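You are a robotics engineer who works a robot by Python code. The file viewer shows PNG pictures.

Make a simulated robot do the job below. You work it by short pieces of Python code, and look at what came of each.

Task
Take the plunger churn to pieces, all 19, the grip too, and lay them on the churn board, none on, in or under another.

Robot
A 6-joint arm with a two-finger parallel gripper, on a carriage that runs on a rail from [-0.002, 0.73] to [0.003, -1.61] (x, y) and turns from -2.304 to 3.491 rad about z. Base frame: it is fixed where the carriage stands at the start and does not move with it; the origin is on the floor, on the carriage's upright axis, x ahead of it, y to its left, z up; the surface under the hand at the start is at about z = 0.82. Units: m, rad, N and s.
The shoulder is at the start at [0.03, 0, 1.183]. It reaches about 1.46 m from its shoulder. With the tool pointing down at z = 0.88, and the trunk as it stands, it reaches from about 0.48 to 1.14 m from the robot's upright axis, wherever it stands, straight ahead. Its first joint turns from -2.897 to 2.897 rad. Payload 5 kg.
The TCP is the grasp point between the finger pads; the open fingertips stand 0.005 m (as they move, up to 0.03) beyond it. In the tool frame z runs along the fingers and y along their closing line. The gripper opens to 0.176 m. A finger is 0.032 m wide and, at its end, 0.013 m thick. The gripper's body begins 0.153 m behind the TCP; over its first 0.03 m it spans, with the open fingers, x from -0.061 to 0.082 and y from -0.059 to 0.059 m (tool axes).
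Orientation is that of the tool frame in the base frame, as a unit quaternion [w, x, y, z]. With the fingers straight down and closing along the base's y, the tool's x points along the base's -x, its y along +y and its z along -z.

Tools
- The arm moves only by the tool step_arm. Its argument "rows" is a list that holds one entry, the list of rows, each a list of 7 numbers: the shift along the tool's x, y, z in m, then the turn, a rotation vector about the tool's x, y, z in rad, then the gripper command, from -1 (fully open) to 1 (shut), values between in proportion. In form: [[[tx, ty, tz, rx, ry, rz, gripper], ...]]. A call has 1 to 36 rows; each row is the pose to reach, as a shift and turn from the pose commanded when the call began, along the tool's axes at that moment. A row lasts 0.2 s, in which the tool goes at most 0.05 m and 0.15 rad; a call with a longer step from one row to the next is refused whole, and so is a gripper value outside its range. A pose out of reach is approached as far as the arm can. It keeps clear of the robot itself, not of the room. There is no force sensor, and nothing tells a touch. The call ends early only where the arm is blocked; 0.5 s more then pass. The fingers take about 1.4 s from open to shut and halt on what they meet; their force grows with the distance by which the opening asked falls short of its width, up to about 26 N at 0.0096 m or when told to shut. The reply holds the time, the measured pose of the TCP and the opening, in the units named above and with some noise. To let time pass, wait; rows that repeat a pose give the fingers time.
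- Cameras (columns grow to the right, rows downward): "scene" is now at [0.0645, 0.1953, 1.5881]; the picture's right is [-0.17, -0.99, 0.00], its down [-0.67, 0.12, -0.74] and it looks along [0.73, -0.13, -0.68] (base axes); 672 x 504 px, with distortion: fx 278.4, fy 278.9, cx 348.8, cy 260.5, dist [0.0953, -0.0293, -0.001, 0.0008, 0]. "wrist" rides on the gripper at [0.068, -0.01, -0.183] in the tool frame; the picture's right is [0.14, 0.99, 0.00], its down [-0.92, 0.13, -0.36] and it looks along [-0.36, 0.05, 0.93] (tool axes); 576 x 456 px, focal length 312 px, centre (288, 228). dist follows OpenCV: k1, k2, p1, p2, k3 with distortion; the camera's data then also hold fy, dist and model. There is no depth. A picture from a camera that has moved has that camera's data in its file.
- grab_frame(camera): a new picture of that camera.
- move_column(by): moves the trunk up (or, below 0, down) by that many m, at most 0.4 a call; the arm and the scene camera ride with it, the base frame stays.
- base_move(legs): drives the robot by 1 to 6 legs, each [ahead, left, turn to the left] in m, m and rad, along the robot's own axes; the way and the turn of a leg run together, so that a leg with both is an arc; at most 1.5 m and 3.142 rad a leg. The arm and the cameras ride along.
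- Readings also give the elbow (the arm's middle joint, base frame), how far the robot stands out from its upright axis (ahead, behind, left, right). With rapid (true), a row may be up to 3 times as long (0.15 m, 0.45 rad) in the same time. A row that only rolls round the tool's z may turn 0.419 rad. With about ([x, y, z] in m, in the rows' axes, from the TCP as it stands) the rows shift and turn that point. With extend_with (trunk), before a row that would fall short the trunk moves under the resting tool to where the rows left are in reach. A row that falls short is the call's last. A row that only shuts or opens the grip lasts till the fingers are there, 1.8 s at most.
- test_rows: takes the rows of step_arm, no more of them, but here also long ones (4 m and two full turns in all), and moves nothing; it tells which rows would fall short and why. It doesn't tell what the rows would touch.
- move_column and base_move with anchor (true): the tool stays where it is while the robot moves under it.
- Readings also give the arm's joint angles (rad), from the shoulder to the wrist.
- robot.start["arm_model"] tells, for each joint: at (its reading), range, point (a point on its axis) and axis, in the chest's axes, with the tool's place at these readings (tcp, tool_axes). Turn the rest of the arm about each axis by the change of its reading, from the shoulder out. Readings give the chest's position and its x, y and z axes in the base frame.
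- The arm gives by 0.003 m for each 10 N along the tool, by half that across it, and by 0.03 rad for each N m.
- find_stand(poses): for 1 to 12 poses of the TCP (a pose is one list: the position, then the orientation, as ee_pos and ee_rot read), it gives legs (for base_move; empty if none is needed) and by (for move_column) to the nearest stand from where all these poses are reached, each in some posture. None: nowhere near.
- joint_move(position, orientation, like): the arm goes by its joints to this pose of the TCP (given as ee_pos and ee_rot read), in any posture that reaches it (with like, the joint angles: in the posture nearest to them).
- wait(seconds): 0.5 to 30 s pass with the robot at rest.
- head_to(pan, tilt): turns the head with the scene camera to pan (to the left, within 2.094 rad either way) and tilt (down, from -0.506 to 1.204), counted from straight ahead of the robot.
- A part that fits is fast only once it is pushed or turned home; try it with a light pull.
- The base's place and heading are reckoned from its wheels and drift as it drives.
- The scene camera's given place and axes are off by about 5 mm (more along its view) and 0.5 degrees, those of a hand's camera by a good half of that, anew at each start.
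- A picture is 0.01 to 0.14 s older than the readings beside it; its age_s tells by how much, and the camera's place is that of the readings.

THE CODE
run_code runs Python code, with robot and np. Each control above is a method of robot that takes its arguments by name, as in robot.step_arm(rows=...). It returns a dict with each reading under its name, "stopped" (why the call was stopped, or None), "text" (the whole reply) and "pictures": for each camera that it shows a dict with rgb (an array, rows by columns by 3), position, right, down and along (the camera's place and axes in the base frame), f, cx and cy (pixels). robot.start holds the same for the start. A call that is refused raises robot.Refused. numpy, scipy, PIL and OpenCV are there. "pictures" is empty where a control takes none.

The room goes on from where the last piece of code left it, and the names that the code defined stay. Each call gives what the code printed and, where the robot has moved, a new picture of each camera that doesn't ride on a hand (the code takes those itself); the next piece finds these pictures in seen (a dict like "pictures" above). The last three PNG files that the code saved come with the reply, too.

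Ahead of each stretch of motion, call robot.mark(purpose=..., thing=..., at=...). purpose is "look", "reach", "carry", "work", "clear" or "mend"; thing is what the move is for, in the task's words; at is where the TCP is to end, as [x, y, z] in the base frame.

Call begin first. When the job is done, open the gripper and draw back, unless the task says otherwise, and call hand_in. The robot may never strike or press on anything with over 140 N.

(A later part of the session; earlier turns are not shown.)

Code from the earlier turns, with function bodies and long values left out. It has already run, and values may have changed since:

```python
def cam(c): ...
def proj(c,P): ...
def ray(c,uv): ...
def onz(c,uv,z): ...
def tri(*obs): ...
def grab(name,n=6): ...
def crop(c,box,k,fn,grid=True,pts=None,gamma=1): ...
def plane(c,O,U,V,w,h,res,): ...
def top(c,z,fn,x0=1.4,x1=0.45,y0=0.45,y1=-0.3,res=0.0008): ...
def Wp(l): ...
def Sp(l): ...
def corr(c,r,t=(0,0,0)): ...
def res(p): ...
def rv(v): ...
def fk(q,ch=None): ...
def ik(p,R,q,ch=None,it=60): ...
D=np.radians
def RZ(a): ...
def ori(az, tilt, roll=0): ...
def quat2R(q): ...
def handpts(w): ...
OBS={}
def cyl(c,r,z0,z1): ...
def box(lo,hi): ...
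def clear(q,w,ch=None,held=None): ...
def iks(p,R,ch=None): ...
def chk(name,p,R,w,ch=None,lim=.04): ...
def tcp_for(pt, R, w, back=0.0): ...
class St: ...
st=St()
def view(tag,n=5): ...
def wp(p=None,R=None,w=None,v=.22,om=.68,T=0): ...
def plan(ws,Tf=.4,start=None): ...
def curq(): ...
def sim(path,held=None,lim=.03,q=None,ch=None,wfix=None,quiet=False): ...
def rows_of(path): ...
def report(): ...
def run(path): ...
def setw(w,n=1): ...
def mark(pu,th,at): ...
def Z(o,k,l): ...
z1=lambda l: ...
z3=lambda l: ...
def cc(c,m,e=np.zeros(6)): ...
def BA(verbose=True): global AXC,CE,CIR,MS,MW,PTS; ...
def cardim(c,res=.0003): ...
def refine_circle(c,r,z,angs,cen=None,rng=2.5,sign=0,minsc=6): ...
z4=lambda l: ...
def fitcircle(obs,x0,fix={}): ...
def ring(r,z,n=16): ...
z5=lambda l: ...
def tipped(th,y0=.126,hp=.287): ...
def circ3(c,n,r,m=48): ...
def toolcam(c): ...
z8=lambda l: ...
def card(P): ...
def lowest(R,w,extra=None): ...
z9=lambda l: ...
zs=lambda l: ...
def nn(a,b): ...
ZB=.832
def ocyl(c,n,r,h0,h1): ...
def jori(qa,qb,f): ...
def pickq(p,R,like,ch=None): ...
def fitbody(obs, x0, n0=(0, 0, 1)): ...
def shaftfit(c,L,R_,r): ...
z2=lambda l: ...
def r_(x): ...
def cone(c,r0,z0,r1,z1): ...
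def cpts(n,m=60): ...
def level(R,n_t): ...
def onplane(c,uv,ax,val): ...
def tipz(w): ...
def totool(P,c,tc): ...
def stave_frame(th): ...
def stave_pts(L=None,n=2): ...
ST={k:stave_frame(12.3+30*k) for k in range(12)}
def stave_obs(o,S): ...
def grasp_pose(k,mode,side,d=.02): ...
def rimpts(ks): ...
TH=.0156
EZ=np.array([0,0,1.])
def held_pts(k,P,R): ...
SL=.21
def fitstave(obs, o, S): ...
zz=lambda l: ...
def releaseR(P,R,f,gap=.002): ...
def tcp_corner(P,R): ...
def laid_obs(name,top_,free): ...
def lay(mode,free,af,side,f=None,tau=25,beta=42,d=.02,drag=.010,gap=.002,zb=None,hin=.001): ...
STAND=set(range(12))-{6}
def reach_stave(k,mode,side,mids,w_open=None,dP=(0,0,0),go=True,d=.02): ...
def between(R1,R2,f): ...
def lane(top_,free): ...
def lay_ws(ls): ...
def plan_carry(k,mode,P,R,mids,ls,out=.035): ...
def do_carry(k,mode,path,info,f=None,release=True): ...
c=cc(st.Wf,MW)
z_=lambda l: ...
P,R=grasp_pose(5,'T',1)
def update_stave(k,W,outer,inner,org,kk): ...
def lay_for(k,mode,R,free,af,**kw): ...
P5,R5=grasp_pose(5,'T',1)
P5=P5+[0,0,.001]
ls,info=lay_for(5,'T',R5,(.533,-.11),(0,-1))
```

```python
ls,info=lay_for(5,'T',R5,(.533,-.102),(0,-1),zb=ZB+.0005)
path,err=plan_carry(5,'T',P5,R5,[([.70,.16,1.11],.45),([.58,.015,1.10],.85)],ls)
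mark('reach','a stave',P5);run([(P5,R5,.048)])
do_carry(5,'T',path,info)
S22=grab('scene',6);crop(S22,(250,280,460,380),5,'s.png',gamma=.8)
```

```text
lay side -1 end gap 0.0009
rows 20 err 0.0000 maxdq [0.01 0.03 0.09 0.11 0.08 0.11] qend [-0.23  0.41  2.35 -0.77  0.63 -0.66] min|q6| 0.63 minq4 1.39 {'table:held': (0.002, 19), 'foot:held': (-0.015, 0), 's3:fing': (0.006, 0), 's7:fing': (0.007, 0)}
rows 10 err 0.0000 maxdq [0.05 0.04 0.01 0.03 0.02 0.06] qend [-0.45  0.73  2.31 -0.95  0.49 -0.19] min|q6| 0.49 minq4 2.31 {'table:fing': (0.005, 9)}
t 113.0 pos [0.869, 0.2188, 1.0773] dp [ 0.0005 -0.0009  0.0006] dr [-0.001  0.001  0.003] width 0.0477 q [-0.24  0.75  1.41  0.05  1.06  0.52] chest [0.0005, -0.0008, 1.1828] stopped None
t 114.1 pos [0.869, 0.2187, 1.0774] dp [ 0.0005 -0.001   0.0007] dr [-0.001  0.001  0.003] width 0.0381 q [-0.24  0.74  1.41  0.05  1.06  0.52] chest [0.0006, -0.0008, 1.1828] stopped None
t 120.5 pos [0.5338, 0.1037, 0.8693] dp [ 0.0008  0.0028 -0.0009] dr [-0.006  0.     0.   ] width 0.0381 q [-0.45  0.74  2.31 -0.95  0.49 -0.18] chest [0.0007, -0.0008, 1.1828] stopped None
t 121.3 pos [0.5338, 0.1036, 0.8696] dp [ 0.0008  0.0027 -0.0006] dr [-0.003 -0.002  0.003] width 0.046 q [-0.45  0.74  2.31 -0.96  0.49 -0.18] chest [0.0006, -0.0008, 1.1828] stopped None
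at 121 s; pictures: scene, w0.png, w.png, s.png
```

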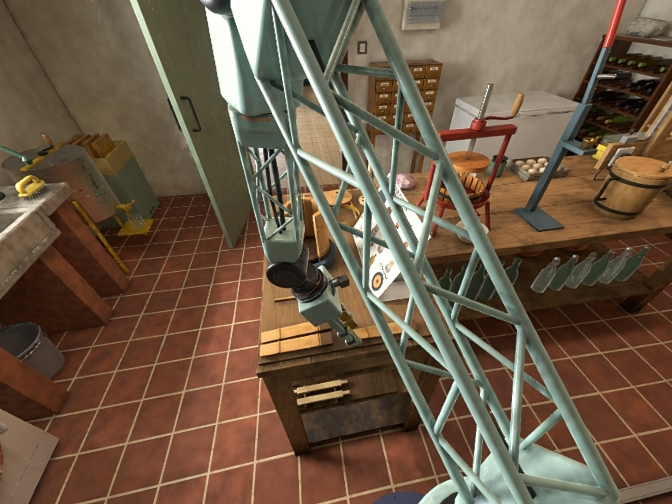

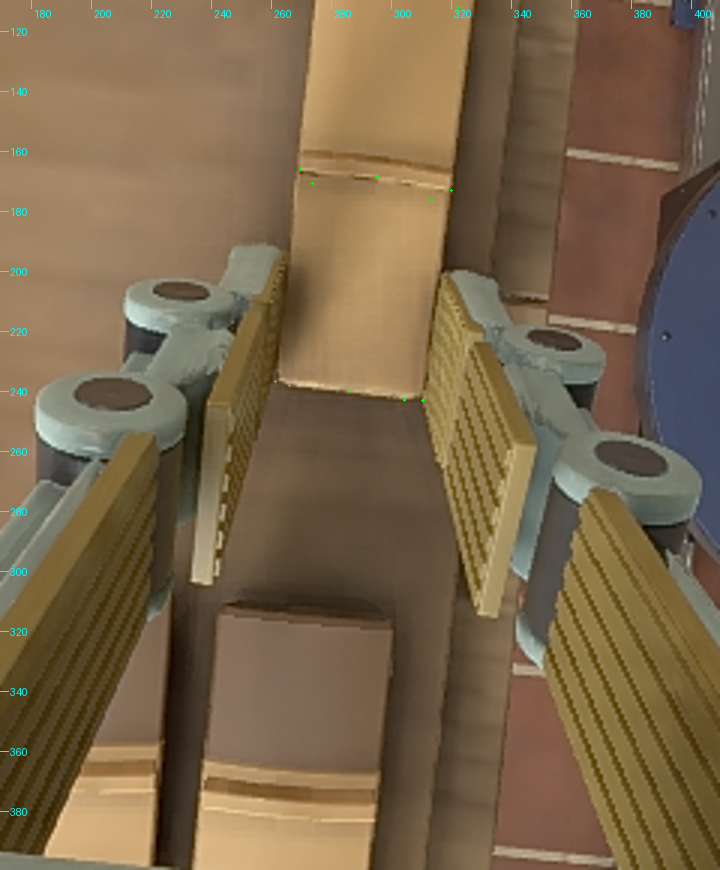

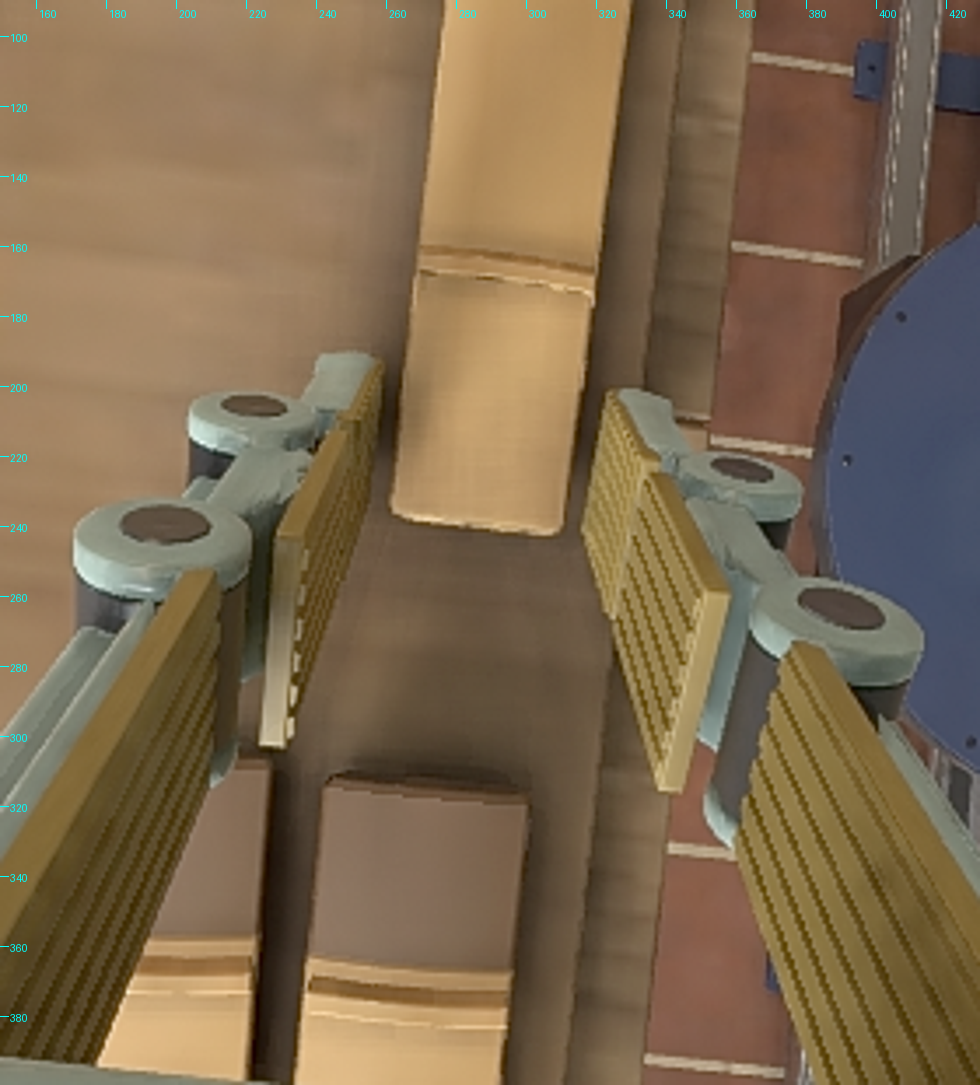

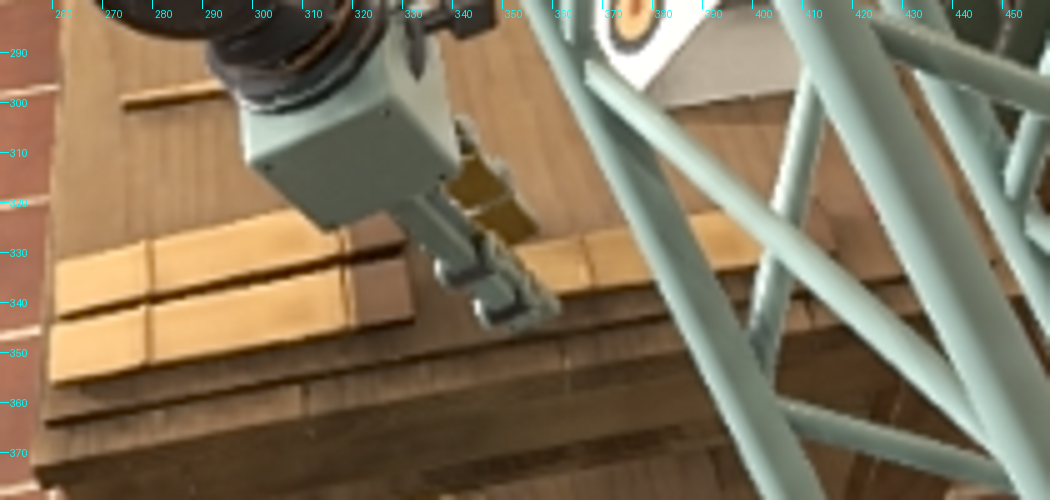

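```python
laid_obs('L5',(.534,.11),(.533,-.10))
P,R=grasp_pose(8,'R',1)
P8,R8=reach_stave(8,'R',1,[wp(st.p+[0,.005,.04],v=.15),wp([.70,.11,1.09],between(st.R,R,.55),w=.036),wp([.83,.13,1.14],between(st.R,R,.9))])
```

```text
rows 22 err 0.0000 maxdq [0.03 0.04 0.08 0.11 0.05 0.1 ] qend [-0.18  0.75  1.4  -0.06  1.02  0.51] min|q6| 0.49 minq4 1.37 {'table:fing': (0.011, 0), 's7:fing': (0.008, 21), 's8:fing': (0.01, 19), 's9:fing': (0.008, 21), 'L5:fing': (0.004, 0)}
t 126.2 pos [0.9073, 0.1394, 1.0748] dp [ 0.0004  0.0008 -0.0004] dr [ 0.002  0.003 -0.002] width 0.0367 q [-0.18  0.75  1.39 -0.05  1.02  0.52] chest [0.0006, -0.0008, 1.1828] stopped None
at 126 s; pictures: scene, w.png
```

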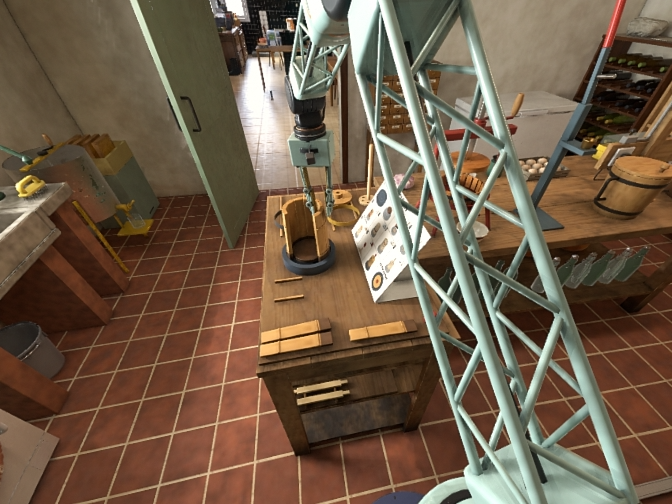

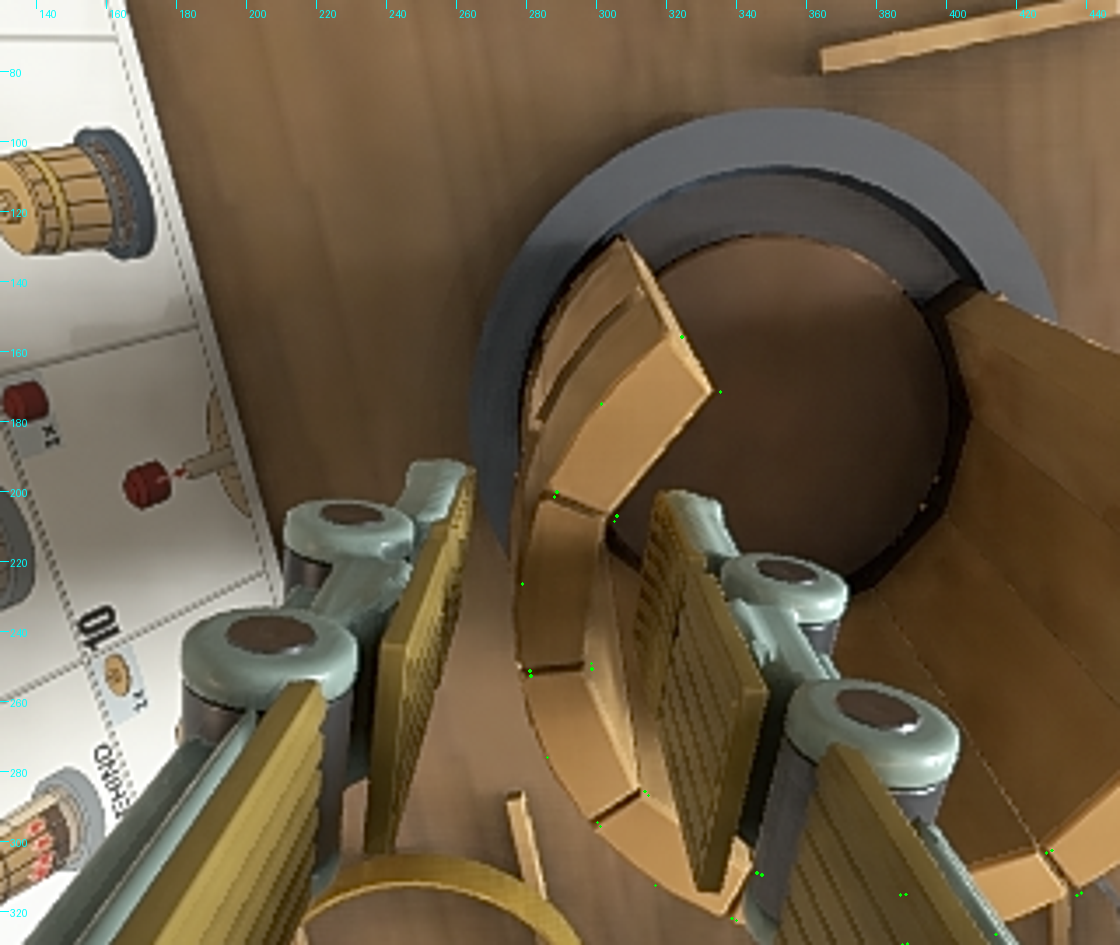

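```python
af=lane((.6313,.368),(.6466,.158));f=np.cross(EZ,af)
ls,info=lay_for(8,'R',R8,(.6466,.158),af,f=f)
path,err=plan_carry(8,'R',P8,R8,[([.83,.085,1.118],.25),([.70,.14,1.105],.75)],ls)
```

```text
lay side 1 end gap 0.0054
rows 15 err 0.0000 maxdq [0.07 0.05 0.1  0.06 0.07 0.22] qend [-0.56  0.55  1.99 -0.5   0.89  2.44] min|q6| 0.84 minq4 1.37 {'table:held': (0.012, 14), 'foot:held': (-0.015, 0), 's7:fing': (-0.001, 1), 's7:held': (-0.001, 1), 's9:fing': (-0.001, 1), 's9:held': (-0.001, 1)}
rows 11 err 0.0000 maxdq [0.03 0.09 0.12 0.08 0.12 0.11] qend [-0.57  1.13  1.28 -0.08  1.56  1.94] min|q6| 0.88 minq4 1.28 {'table:fing': (0.002, 10)}
at 126 s; pictures: none, as the robot has not moved
```

```python
do_carry(8,'R',path,info,f)
```

```text
t 126.9 pos [0.9075, 0.1395, 1.0745] dp [ 0.0006  0.0009 -0.0007] dr [ 0.002  0.003 -0.002] width 0.016 q [-0.18  0.76  1.39 -0.05  1.02  0.52] chest [0.0006, -0.0008, 1.1828] stopped None
t 132.6 pos [0.6412, 0.3596, 0.8707] dp [ 0.0003 -0.0002 -0.0007] dr [-0.008 -0.    -0.   ] width 0.0154 q [-0.57  1.13  1.28 -0.08  1.56  1.95] chest [0.0004, -0.0009, 1.1828] stopped None
t 134.0 pos [0.6452, 0.3598, 0.8923] dp [ 0.0003 -0.0003 -0.0001] dr [ 0.001  0.004 -0.001] width 0.0757 q [-0.56  1.11  1.28 -0.08  1.58  1.94] chest [0.0007, -0.0008, 1.1828] stopped None
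at 134 s; pictures: scene, w0.png, w.png
```

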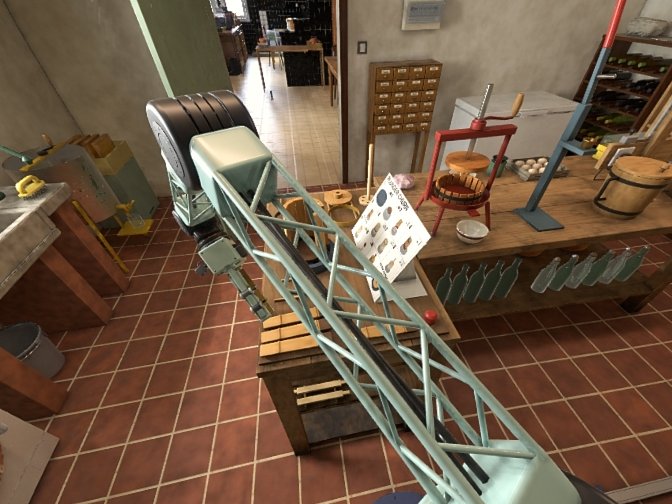

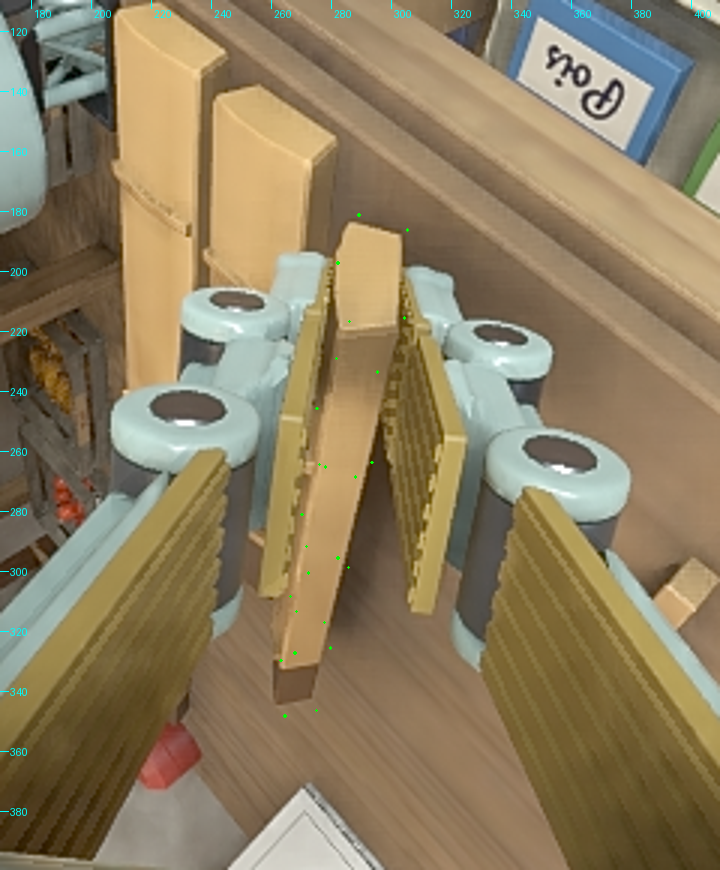

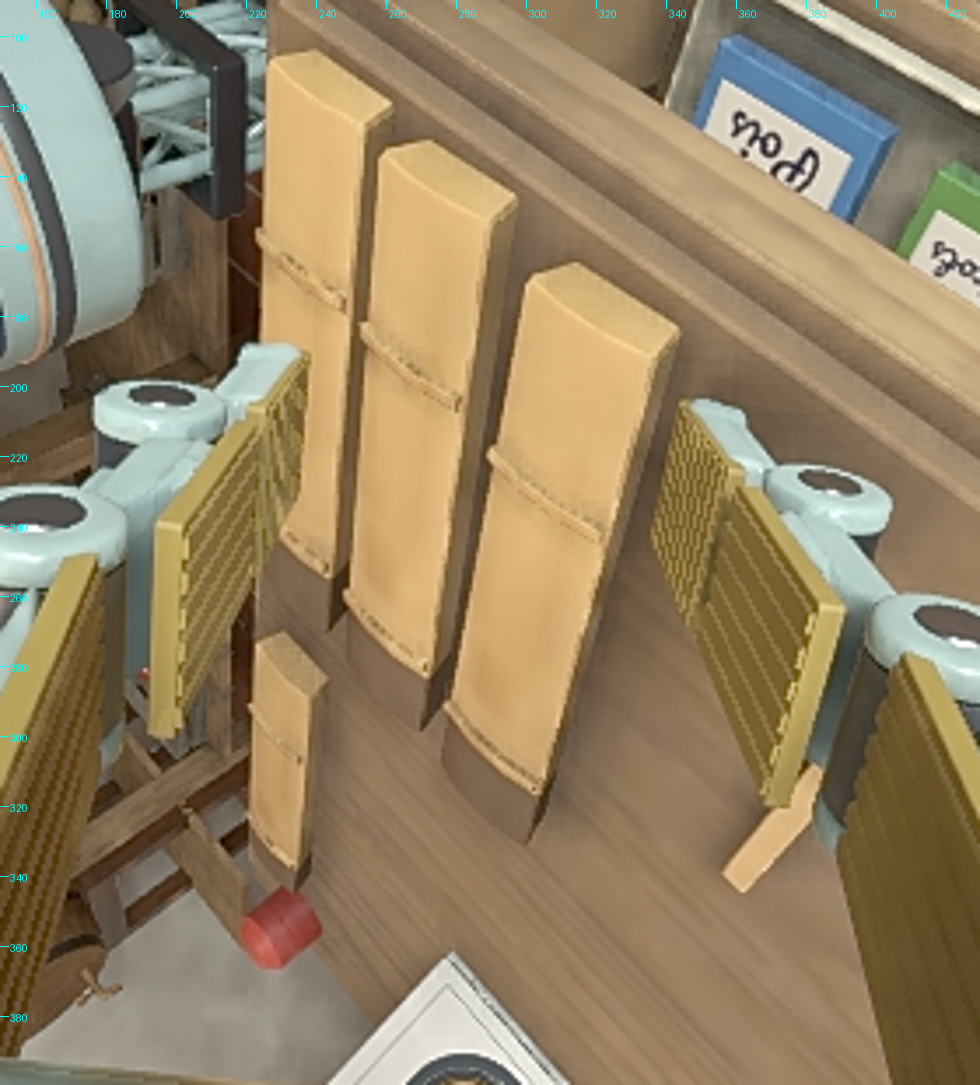

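```python
c=cc(st.Wf,MW);z_=lambda l:Z((150,90),3.5,l)
print(onz(c,z_([(577,262),(680,328)]),ZB),onz(c,z_([(526,280),(659,358),(441,764),(528,844),(421,729),(723,875),(744,893)]),ZB+.012))
laid_obs('L8',(.625,.368),(.643,.159))
def lay(mode,free,af,side,f=None,tau=25,beta=42,d=.02,drag=.010,gap=.002,zb=None,hin=.001,ox=0.,dth=0.):
    L=SL;zb=ZB if zb is None else zb
    af=np.array([*af[:2],0.]);af/=np.linalg.norm(af);w=TH if mode=='R' else .038;B=stave_pts(L);H,nf=handpts(w)
    hs=np.array([TH/2 if mode=='R' else .0118,0,d-hin]);ht=np.array([ox,0,tipz(w)-hin])
    f=None if f is None else np.array([*f[:2],0.]);t0=tau+dth
    def frames(th,b,psi):
        pit=np.cross(-EZ,af);u=-f if mode=='R' else af;S0=np.c_[u,np.cross(-EZ,u),-EZ];x=-af*side;T0=np.c_[x,np.cross(-EZ,x),-EZ]
        Rb=rv(EZ*psi)@(rv(np.cross(EZ,f)*D(b)) if mode=='R' else np.eye(3))
        return Rb@rv(pit*D(th))@S0,Rb@rv(pit*D(tau))@T0
    def pose(th,b,psi,dr):
        S,T=frames(th,b,psi);Q=B@S.T;lo=Q[5:]
        if mode=='R': ref=lo[:2][np.argmin(lo[:2,2])];tgt=np.array([*free,0])-f*.018
        else: ref=lo[:2].mean(0);tgt=np.array([*free,0])
        o=tgt+af*dr-ref;o[2]=zb-lo[:,2].min();return o+S@hs-T@ht,T,o,S
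    def fin(psi):
        for th in np.arange(80,90.01,.1):
            P,T,o,S=pose(th,beta,psi,0)
            if (H[:nf]@T.T+P)[:,2].min()<ZB+gap or (B[:5]@S.T+o)[:,2].min()<ZB+.001:break
        return th,o,S
    psi=0;the,o,S=fin(0)
    if mode=='R':
        c=B[:2]@S.T+o;c=c[np.argmin(c[:,2])];e=(np.array([*free,0])-f*.011-c)@f;psi=e/L*np.sign(np.cross(EZ,-af)@f);the,o,S=fin(psi)
    out=[];ct=lambda t:1/np.tan(D(t))
    for th in np.linspace(t0,the,12):
        k=np.clip((th-40)/(the-3-40),0,1);P,T,o,S=pose(th,beta*k,psi,drag*(ct(th)-ct(the))/(ct(t0)-ct(the)));out.append((P,T))
    return out,dict(the=the,psi=psi,endgap=(B[:5]@S.T+o)[:,2].min()-ZB,o=o,S=S)
def inhand(k,P,R):
    o,S=ST[k];ox=(R.T@(o+S@[.0118,0,.019]-P))[0];uo=R[:,0]*np.sign(R[:,0]@S[:,0])
    return dict(ox=float(ox),dth=float(np.degrees(np.arcsin(S[:,2]@uo))))
for sd_ in(1,-1):
    P,R=grasp_pose(7,'T',sd_);print(sd_,np.round([q[5] for q in iks(P,R)],2),curq())
```

```text
[[0.6104 0.3649 0.832 ]
 [0.6401 0.3674 0.832 ]] [[0.6065 0.3623 0.844 ]
 [0.6439 0.3678 0.844 ]
 [0.622  0.1535 0.844 ]
 [0.6644 0.1605 0.844 ]
 [0.6097 0.1615 0.844 ]
 [0.7173 0.2366 0.844 ]
 [0.7241 0.2376 0.844 ]]
1 [-0.53] [-0.565  1.114  1.276 -0.075  1.583  1.936]
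-1 [2.61] [-0.565  1.114  1.276 -0.075  1.583  1.936]
at 134 s; pictures: none, as the robot has not moved
```

```python
P,R=grasp_pose(7,'T',1)
P7,R7=reach_stave(7,'T',1,[wp(st.p+[.008,0,.04],v=.15),wp([.73,.27,1.07],between(st.R,R,.5),w=.054),wp([.83,.175,1.14],between(st.R,R,.92))],w_open=.054,dP=-ST[7][1][:,0]*.003)
```

```text
rows 23 err 0.0000 maxdq [0.04 0.04 0.05 0.06 0.05 0.19] qend [-0.19  0.73  1.45 -0.03  1.01 -0.53] min|q6| 1.01 minq4 1.27 {'table:fing': (0.008, 0), 's9:fing': (0.003, 22), 'L8:fing': (0.009, 0)}
t 138.8 pos [0.8773, 0.1556, 1.0758] dp [-0.0014 -0.0011 -0.0008] dr [-0.001  0.001 -0.001] width 0.0543 q [-0.19  0.73  1.45 -0.04  1.01 -0.52] chest [0.0006, -0.0009, 1.1828] stopped None
at 139 s; pictures: scene, w.png
```

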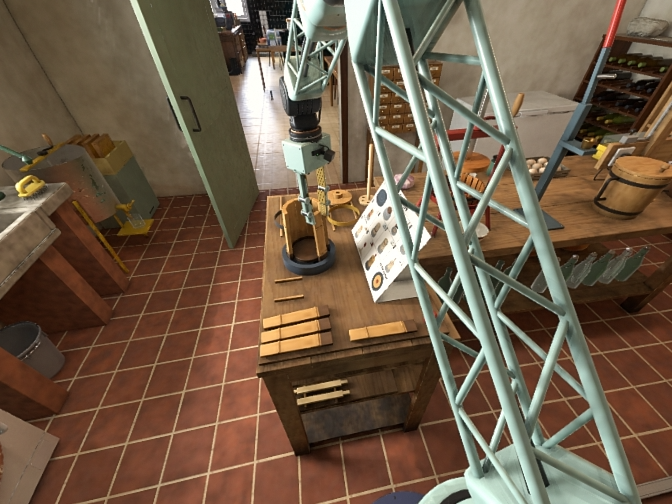

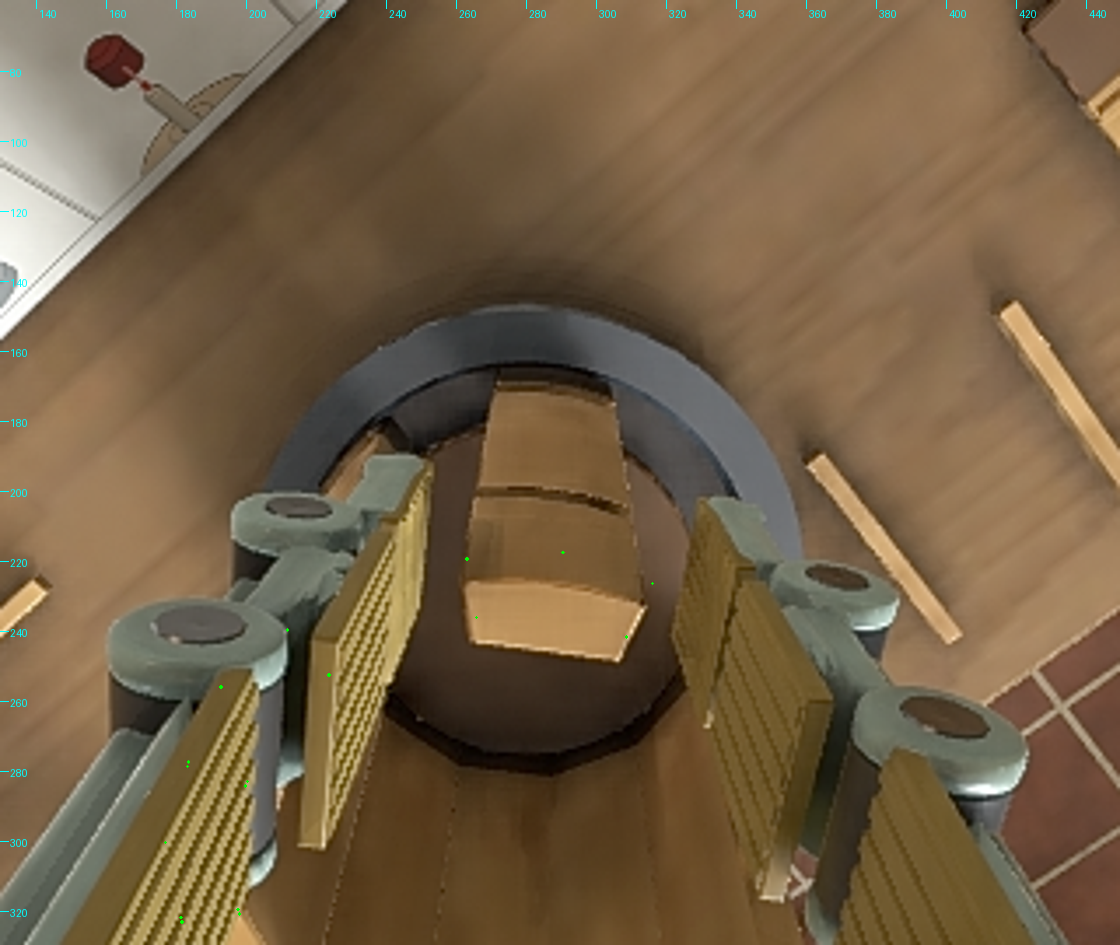

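```python
update_stave(7,st.W,[(465,584),(646,606)],[(471,641),(620,661)],(130,60),3.5)
ih=inhand(7,P7,R7);print(ih)
ls,info=lay_for(7,'T',R7,(.591,-.102),(0,-1),zb=ZB+.0005,**ih)
path,err=plan_carry(7,'T',P7,R7,[([.72,.10,1.115],.45),([.62,.02,1.10],.85)],ls)
```

```text
shift out/across -0.0069 0.0004 [[0.0049, -0.0172, -0.0], [0.0051, 0.0182, 0.0], [-0.0069, -0.0147, -0.0], [-0.0072, 0.0151, 0.0]]
{'ox': -0.002363513234334299, 'dth': 1.8899742030842752}
lay side -1 end gap 0.0009
rows 13 err 0.0000 maxdq [0.02 0.04 0.09 0.1  0.07 0.05] qend [-0.2   0.44  2.22 -0.69  0.7  -0.78] min|q6| 0.70 minq4 1.43 {'card:held': (-0.0, 9), 'foot:held': (-0.015, 0), 's9:fing': (0.008, 0)}
rows 11 err 0.0000 maxdq [0.04 0.04 0.01 0.03 0.02 0.05] qend [-0.41  0.75  2.2  -0.86  0.54 -0.35] min|q6| 0.54 minq4 2.20 {'table:fing': (0.006, 10), 'L5:fing': (0.007, 9)}
at 139 s; pictures: none, as the robot has not moved
```

```python
path,err=plan_carry(7,'T',P7,R7,[([.72,.14,1.115],.4),([.60,.10,1.105],.8)],ls)
```

```text
rows 15 err 0.0000 maxdq [0.05 0.04 0.1  0.08 0.05 0.04] qend [-0.21  0.46  2.23 -0.72  0.68 -0.74] min|q6| 0.68 minq4 1.43 {'table:held': (0.004, 14), 'foot:held': (-0.015, 0), 's9:fing': (0.008, 0)}
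rows 10 err 0.0000 maxdq [0.04 0.04 0.01 0.03 0.02 0.05] qend [-0.41  0.75  2.2  -0.86  0.54 -0.35] min|q6| 0.54 minq4 2.20 {'table:fing': (0.006, 9), 'L5:fing': (0.007, 8)}
at 139 s; pictures: none, as the robot has not moved
```

```python
do_carry(7,'T',path,info)
for sd_ in(1,-1):
    P,R=grasp_pose(2,'R',sd_);print(sd_,np.round([q[5] for q in iks(P,R)],2),curq())
```

```text
t 139.6 pos [0.8772, 0.1556, 1.076] dp [-0.0015 -0.0011 -0.0006] dr [-0.    -0.001  0.001] width 0.0382 q [-0.19  0.73  1.45 -0.03  1.01 -0.53] chest [0.0006, -0.0008, 1.1828] stopped None
t 145.0 pos [0.5891, 0.0982, 0.8702] dp [-0.0019 -0.0006 -0.0011] dr [-0.003  0.002 -0.002] width 0.0382 q [-0.4   0.75  2.2  -0.86  0.54 -0.35] chest [0.0006, -0.0007, 1.1828] stopped None
t 145.8 pos [0.5891, 0.0978, 0.8705] dp [-0.0019 -0.001  -0.0008] dr [-0.001  0.001 -0.002] width 0.0461 q [-0.4   0.75  2.2  -0.86  0.54 -0.35] chest [0.0006, -0.0008, 1.1828] stopped None
1 [-2.59] [-0.405  0.752  2.199 -0.859  0.539 -0.347]
-1 [0.55] [-0.405  0.752  2.199 -0.859  0.539 -0.347]
at 146 s; pictures: scene, w0.png, w.png
```

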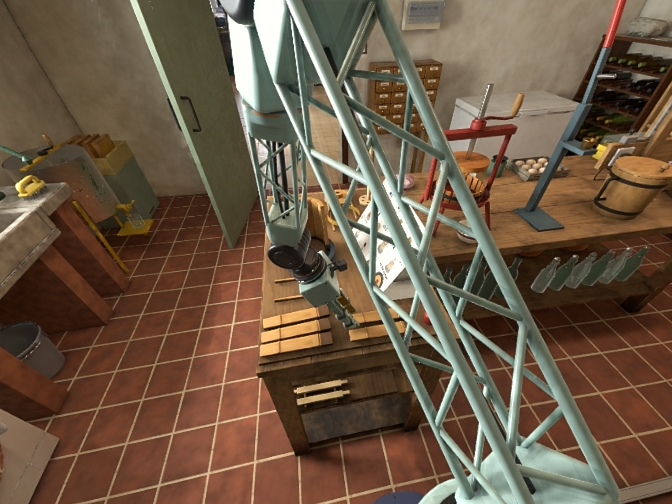

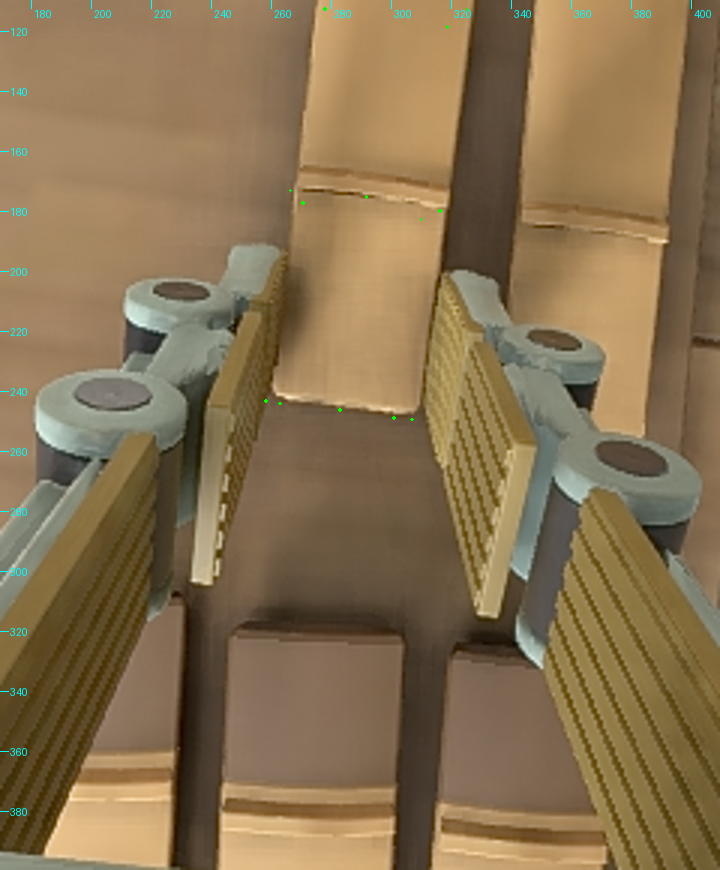

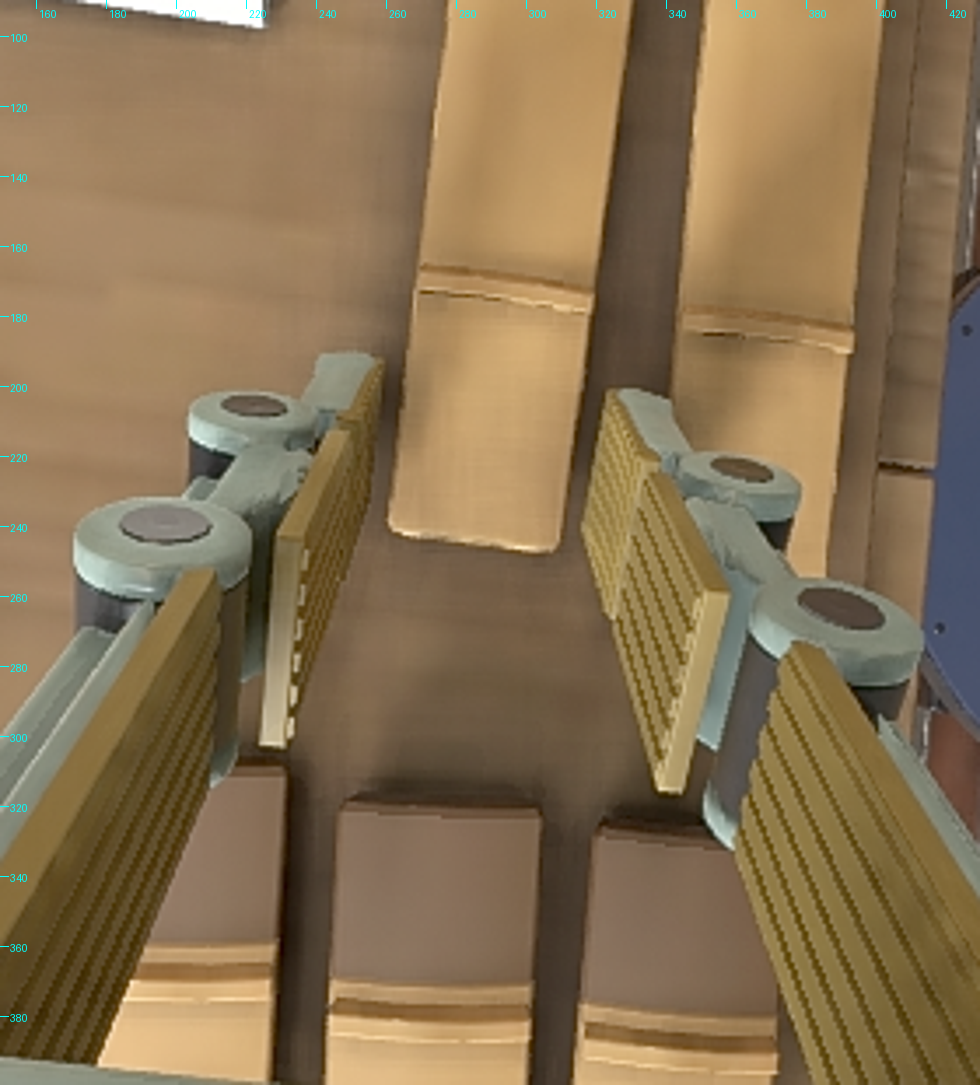

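```python
laid_obs('L7',(.590,.107),(.590,-.103))
OBS['b1']=box([.716,.237,.8],[.724,.337,.842]);OBS['b2']=box([.806,.237,.8],[.814,.337,.842])
for i,y in enumerate((.314,.196,.077,-.042)):OBS['bl%d'%i]=box([1.081,y-.004,.8],[1.432,y+.004,.842])
P,R=grasp_pose(2,'R',-1)
P2_,R2_=reach_stave(2,'R',-1,[wp(st.p+[0,.005,.04],v=.15),wp([.74,.18,1.09],between(st.R,R,.55),w=.036),wp([.86,.24,1.145],between(st.R,R,.9))])
```

```text
rows 22 err 0.0000 maxdq [0.02 0.05 0.09 0.11 0.06 0.11] qend [-0.26  0.82  1.24  0.05  1.05  0.55] min|q6| 0.54 minq4 1.22 {'s1:fing': (0.009, 21), 's2:fing': (0.01, 19), 's3:fing': (0.008, 21), 'L5:fing': (0.003, 0), 'L7:fing': (0.004, 0)}
t 150.6 pos [0.946, 0.262, 1.0743] dp [-0.0003 -0.0001 -0.0009] dr [-0.001  0.001 -0.   ] width 0.0368 q [-0.26  0.83  1.24  0.05  1.05  0.55] chest [0.0007, -0.0008, 1.1828] stopped None
at 151 s; pictures: scene, w.png
```

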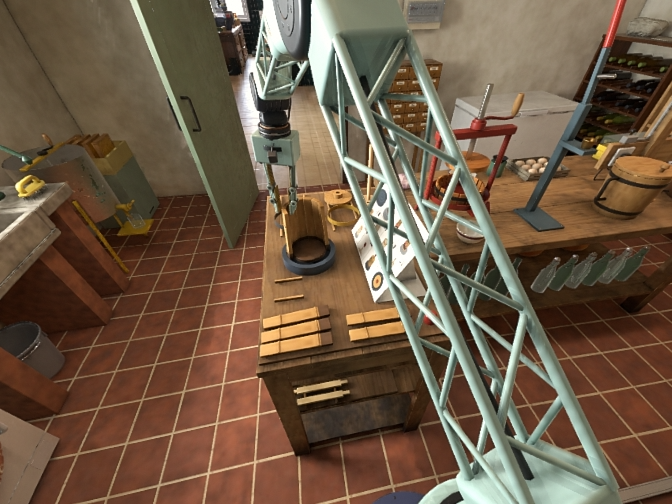

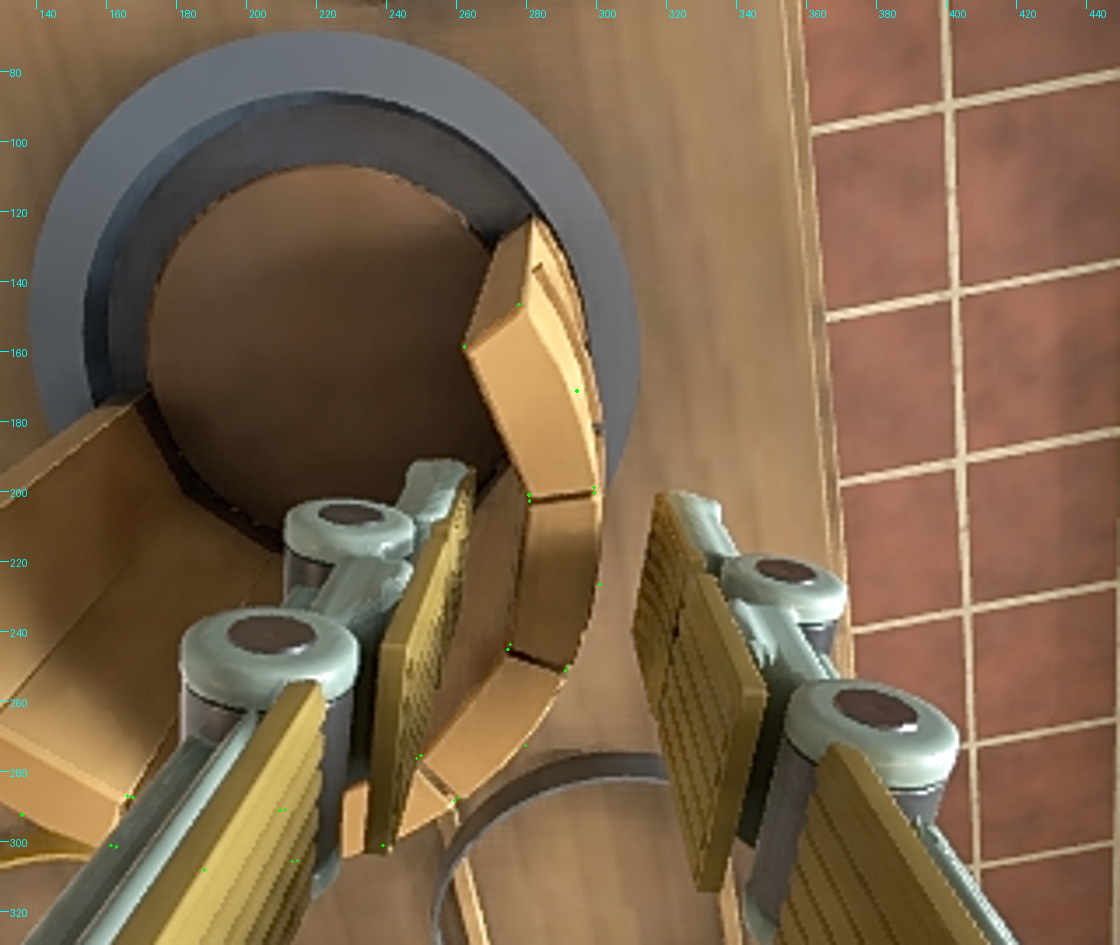

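```python
af=lane((.683,.368),(.702,.158));f=np.cross(EZ,af)
ls,info=lay_for(2,'R',R2_,(.702,.158),af,f=f)
path,err=plan_carry(2,'R',P2_,R2_,[([.885,.33,1.118],.15),([.76,.285,1.11],.7)],ls)
rl=releaseR(path[-1][0],path[-1][1],f);s=sim(rl,q=pickq(path[-1][0],path[-1][1],[0,1,1,0,1.5,-1]),lim=.014)
```

```text
lay side -1 end gap 0.0054
rows 20 err 0.0000 maxdq [0.03 0.02 0.08 0.06 0.05 0.11] qend [-0.52  0.59  1.88 -0.5   0.92 -0.77] min|q6| 0.92 minq4 1.16 {'table:held': (0.012, 19), 'foot:held': (-0.015, 0), 's1:fing': (-0.001, 1), 's1:held': (-0.001, 1), 's3:fing': (-0.001, 1), 's3:held': (-0.001, 1)}
rows 11 err 0.0000 maxdq [0.03 0.09 0.13 0.08 0.13 0.1 ] qend [-0.55  1.19  1.12 -0.11  1.65 -1.24] min|q6| 0.91 minq4 1.12 {'table:fing': (0.002, 10)}
rows 5 err 0.0000 maxdq [0.   0.01 0.   0.   0.01 0.  ] qend [-0.54  1.17  1.12 -0.11  1.68 -1.24] min|q6| 1.65 minq4 1.12 {'table:fing': (0.002, 4), 'b1:fing': (0.002, 4)}
at 151 s; pictures: none, as the robot has not moved
```

```python
do_carry(2,'R',path,info,f)
crop(st.Wf,(0,0,576,400),2,'w.png',gamma=.7)
for sd_ in(1,-1):
    P,R=grasp_pose(3,'T',sd_);print(sd_,np.round([q[5] for q in iks(P,R)],2),curq())
```

```text
t 151.4 pos [0.9459, 0.262, 1.0748] dp [-0.0004 -0.0001 -0.0004] dr [-0.001  0.001 -0.   ] width 0.0156 q [-0.26  0.83  1.24  0.05  1.05  0.55] chest [0.0006, -0.0008, 1.1828] stopped None
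t 158.1 pos [0.6924, 0.359, 0.8706] dp [-0.0004 -0.0007 -0.0008] dr [-0.017 -0.001  0.003] width 0.016 q [-0.55  1.2   1.12 -0.12  1.66 -1.23] chest [0.0004, -0.0008, 1.1828] stopped None
t 159.3 pos [0.697, 0.3607, 0.8917] dp [ 0.0002  0.0007 -0.0007] dr [ 0.    -0.001  0.003] width 0.0765 q [-0.55  1.18  1.12 -0.11  1.68 -1.24] chest [0.0007, -0.0007, 1.1828] stopped None
1 [1.6] [-0.545  1.175  1.117 -0.11   1.676 -1.243]
-1 [-1.54] [-0.545  1.175  1.117 -0.11   1.676 -1.243]
at 159 s; pictures: scene, w0.png, w.png
```

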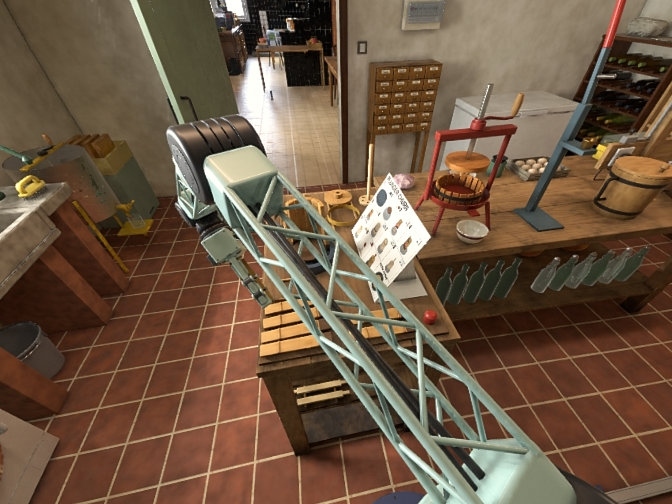

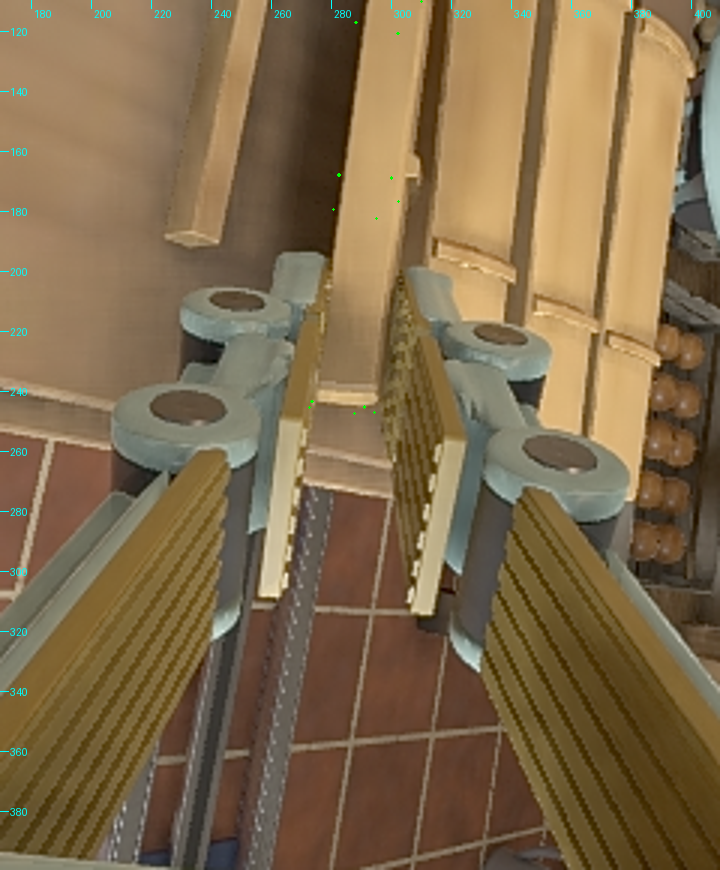

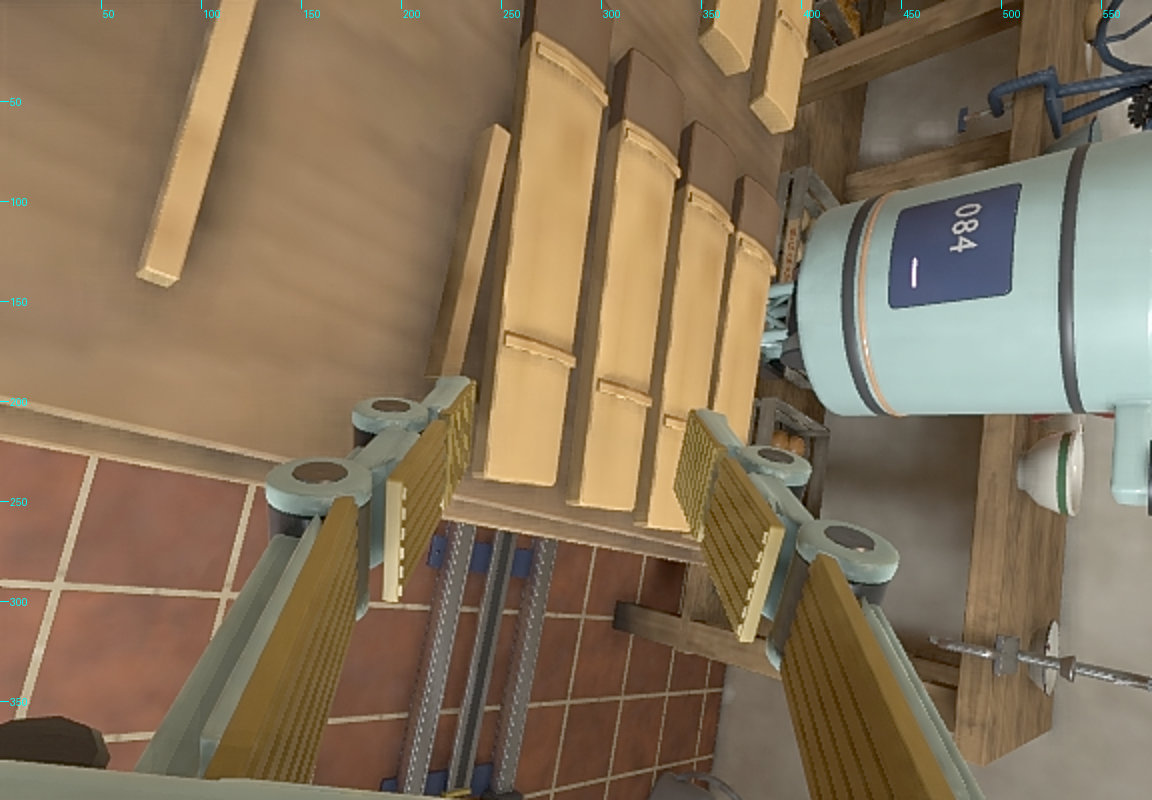

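```python
import inspect
laid_obs('L2',(.676,.368),(.698,.159))
print(st.p, st.w, STAND)
print(list(OBS.keys()))
```

```text
[0.6968 0.36   0.8924] 0.076 {0, 1, 3, 9, 10, 11}
['card', 'table', 'foot', 'grip', 'dashhead', 'dashshaft', 'lid', 'lidcol', 'UH', 'LH', 'L6', 's0', 's1', 's3', 's9', 's10', 's11', 'L4', 'L5', 'L8', 'L7', 'b1', 'b2', 'bl0', 'bl1', 'bl2', 'bl3', 'L2']
at 159 s; pictures: none, as the robot has not moved
```

```python
from PIL import Image
S0=grab('scene',4)
crop(S0,(170,130,470,380),4,'s.png',gamma=.8)
W0=grab('wrist',2)
Image.fromarray(np.asarray(W0['rgb']).astype(np.uint8)).resize((1152,912)).save('w.png')
for k in sorted(STAND): print(k, ST[k][0].round(4), ST[k][1][:,2].round(3))
```

```text
0 [0.9828 0.2126 1.066 ] [ 0.053  0.012 -0.999]
1 [0.9691 0.239  1.066 ] [ 0.04   0.036 -0.999]
3 [0.9143 0.2565 1.066 ] [-0.012  0.053 -0.999]
9 [0.9388 0.1442 1.066 ] [ 0.012 -0.053 -0.999]
10 [0.9653 0.1578 1.066 ] [ 0.036 -0.04  -0.999]
11 [0.9814 0.1829 1.066 ] [ 0.052 -0.016 -0.999]
at 159 s; pictures: s.png, w.png
```

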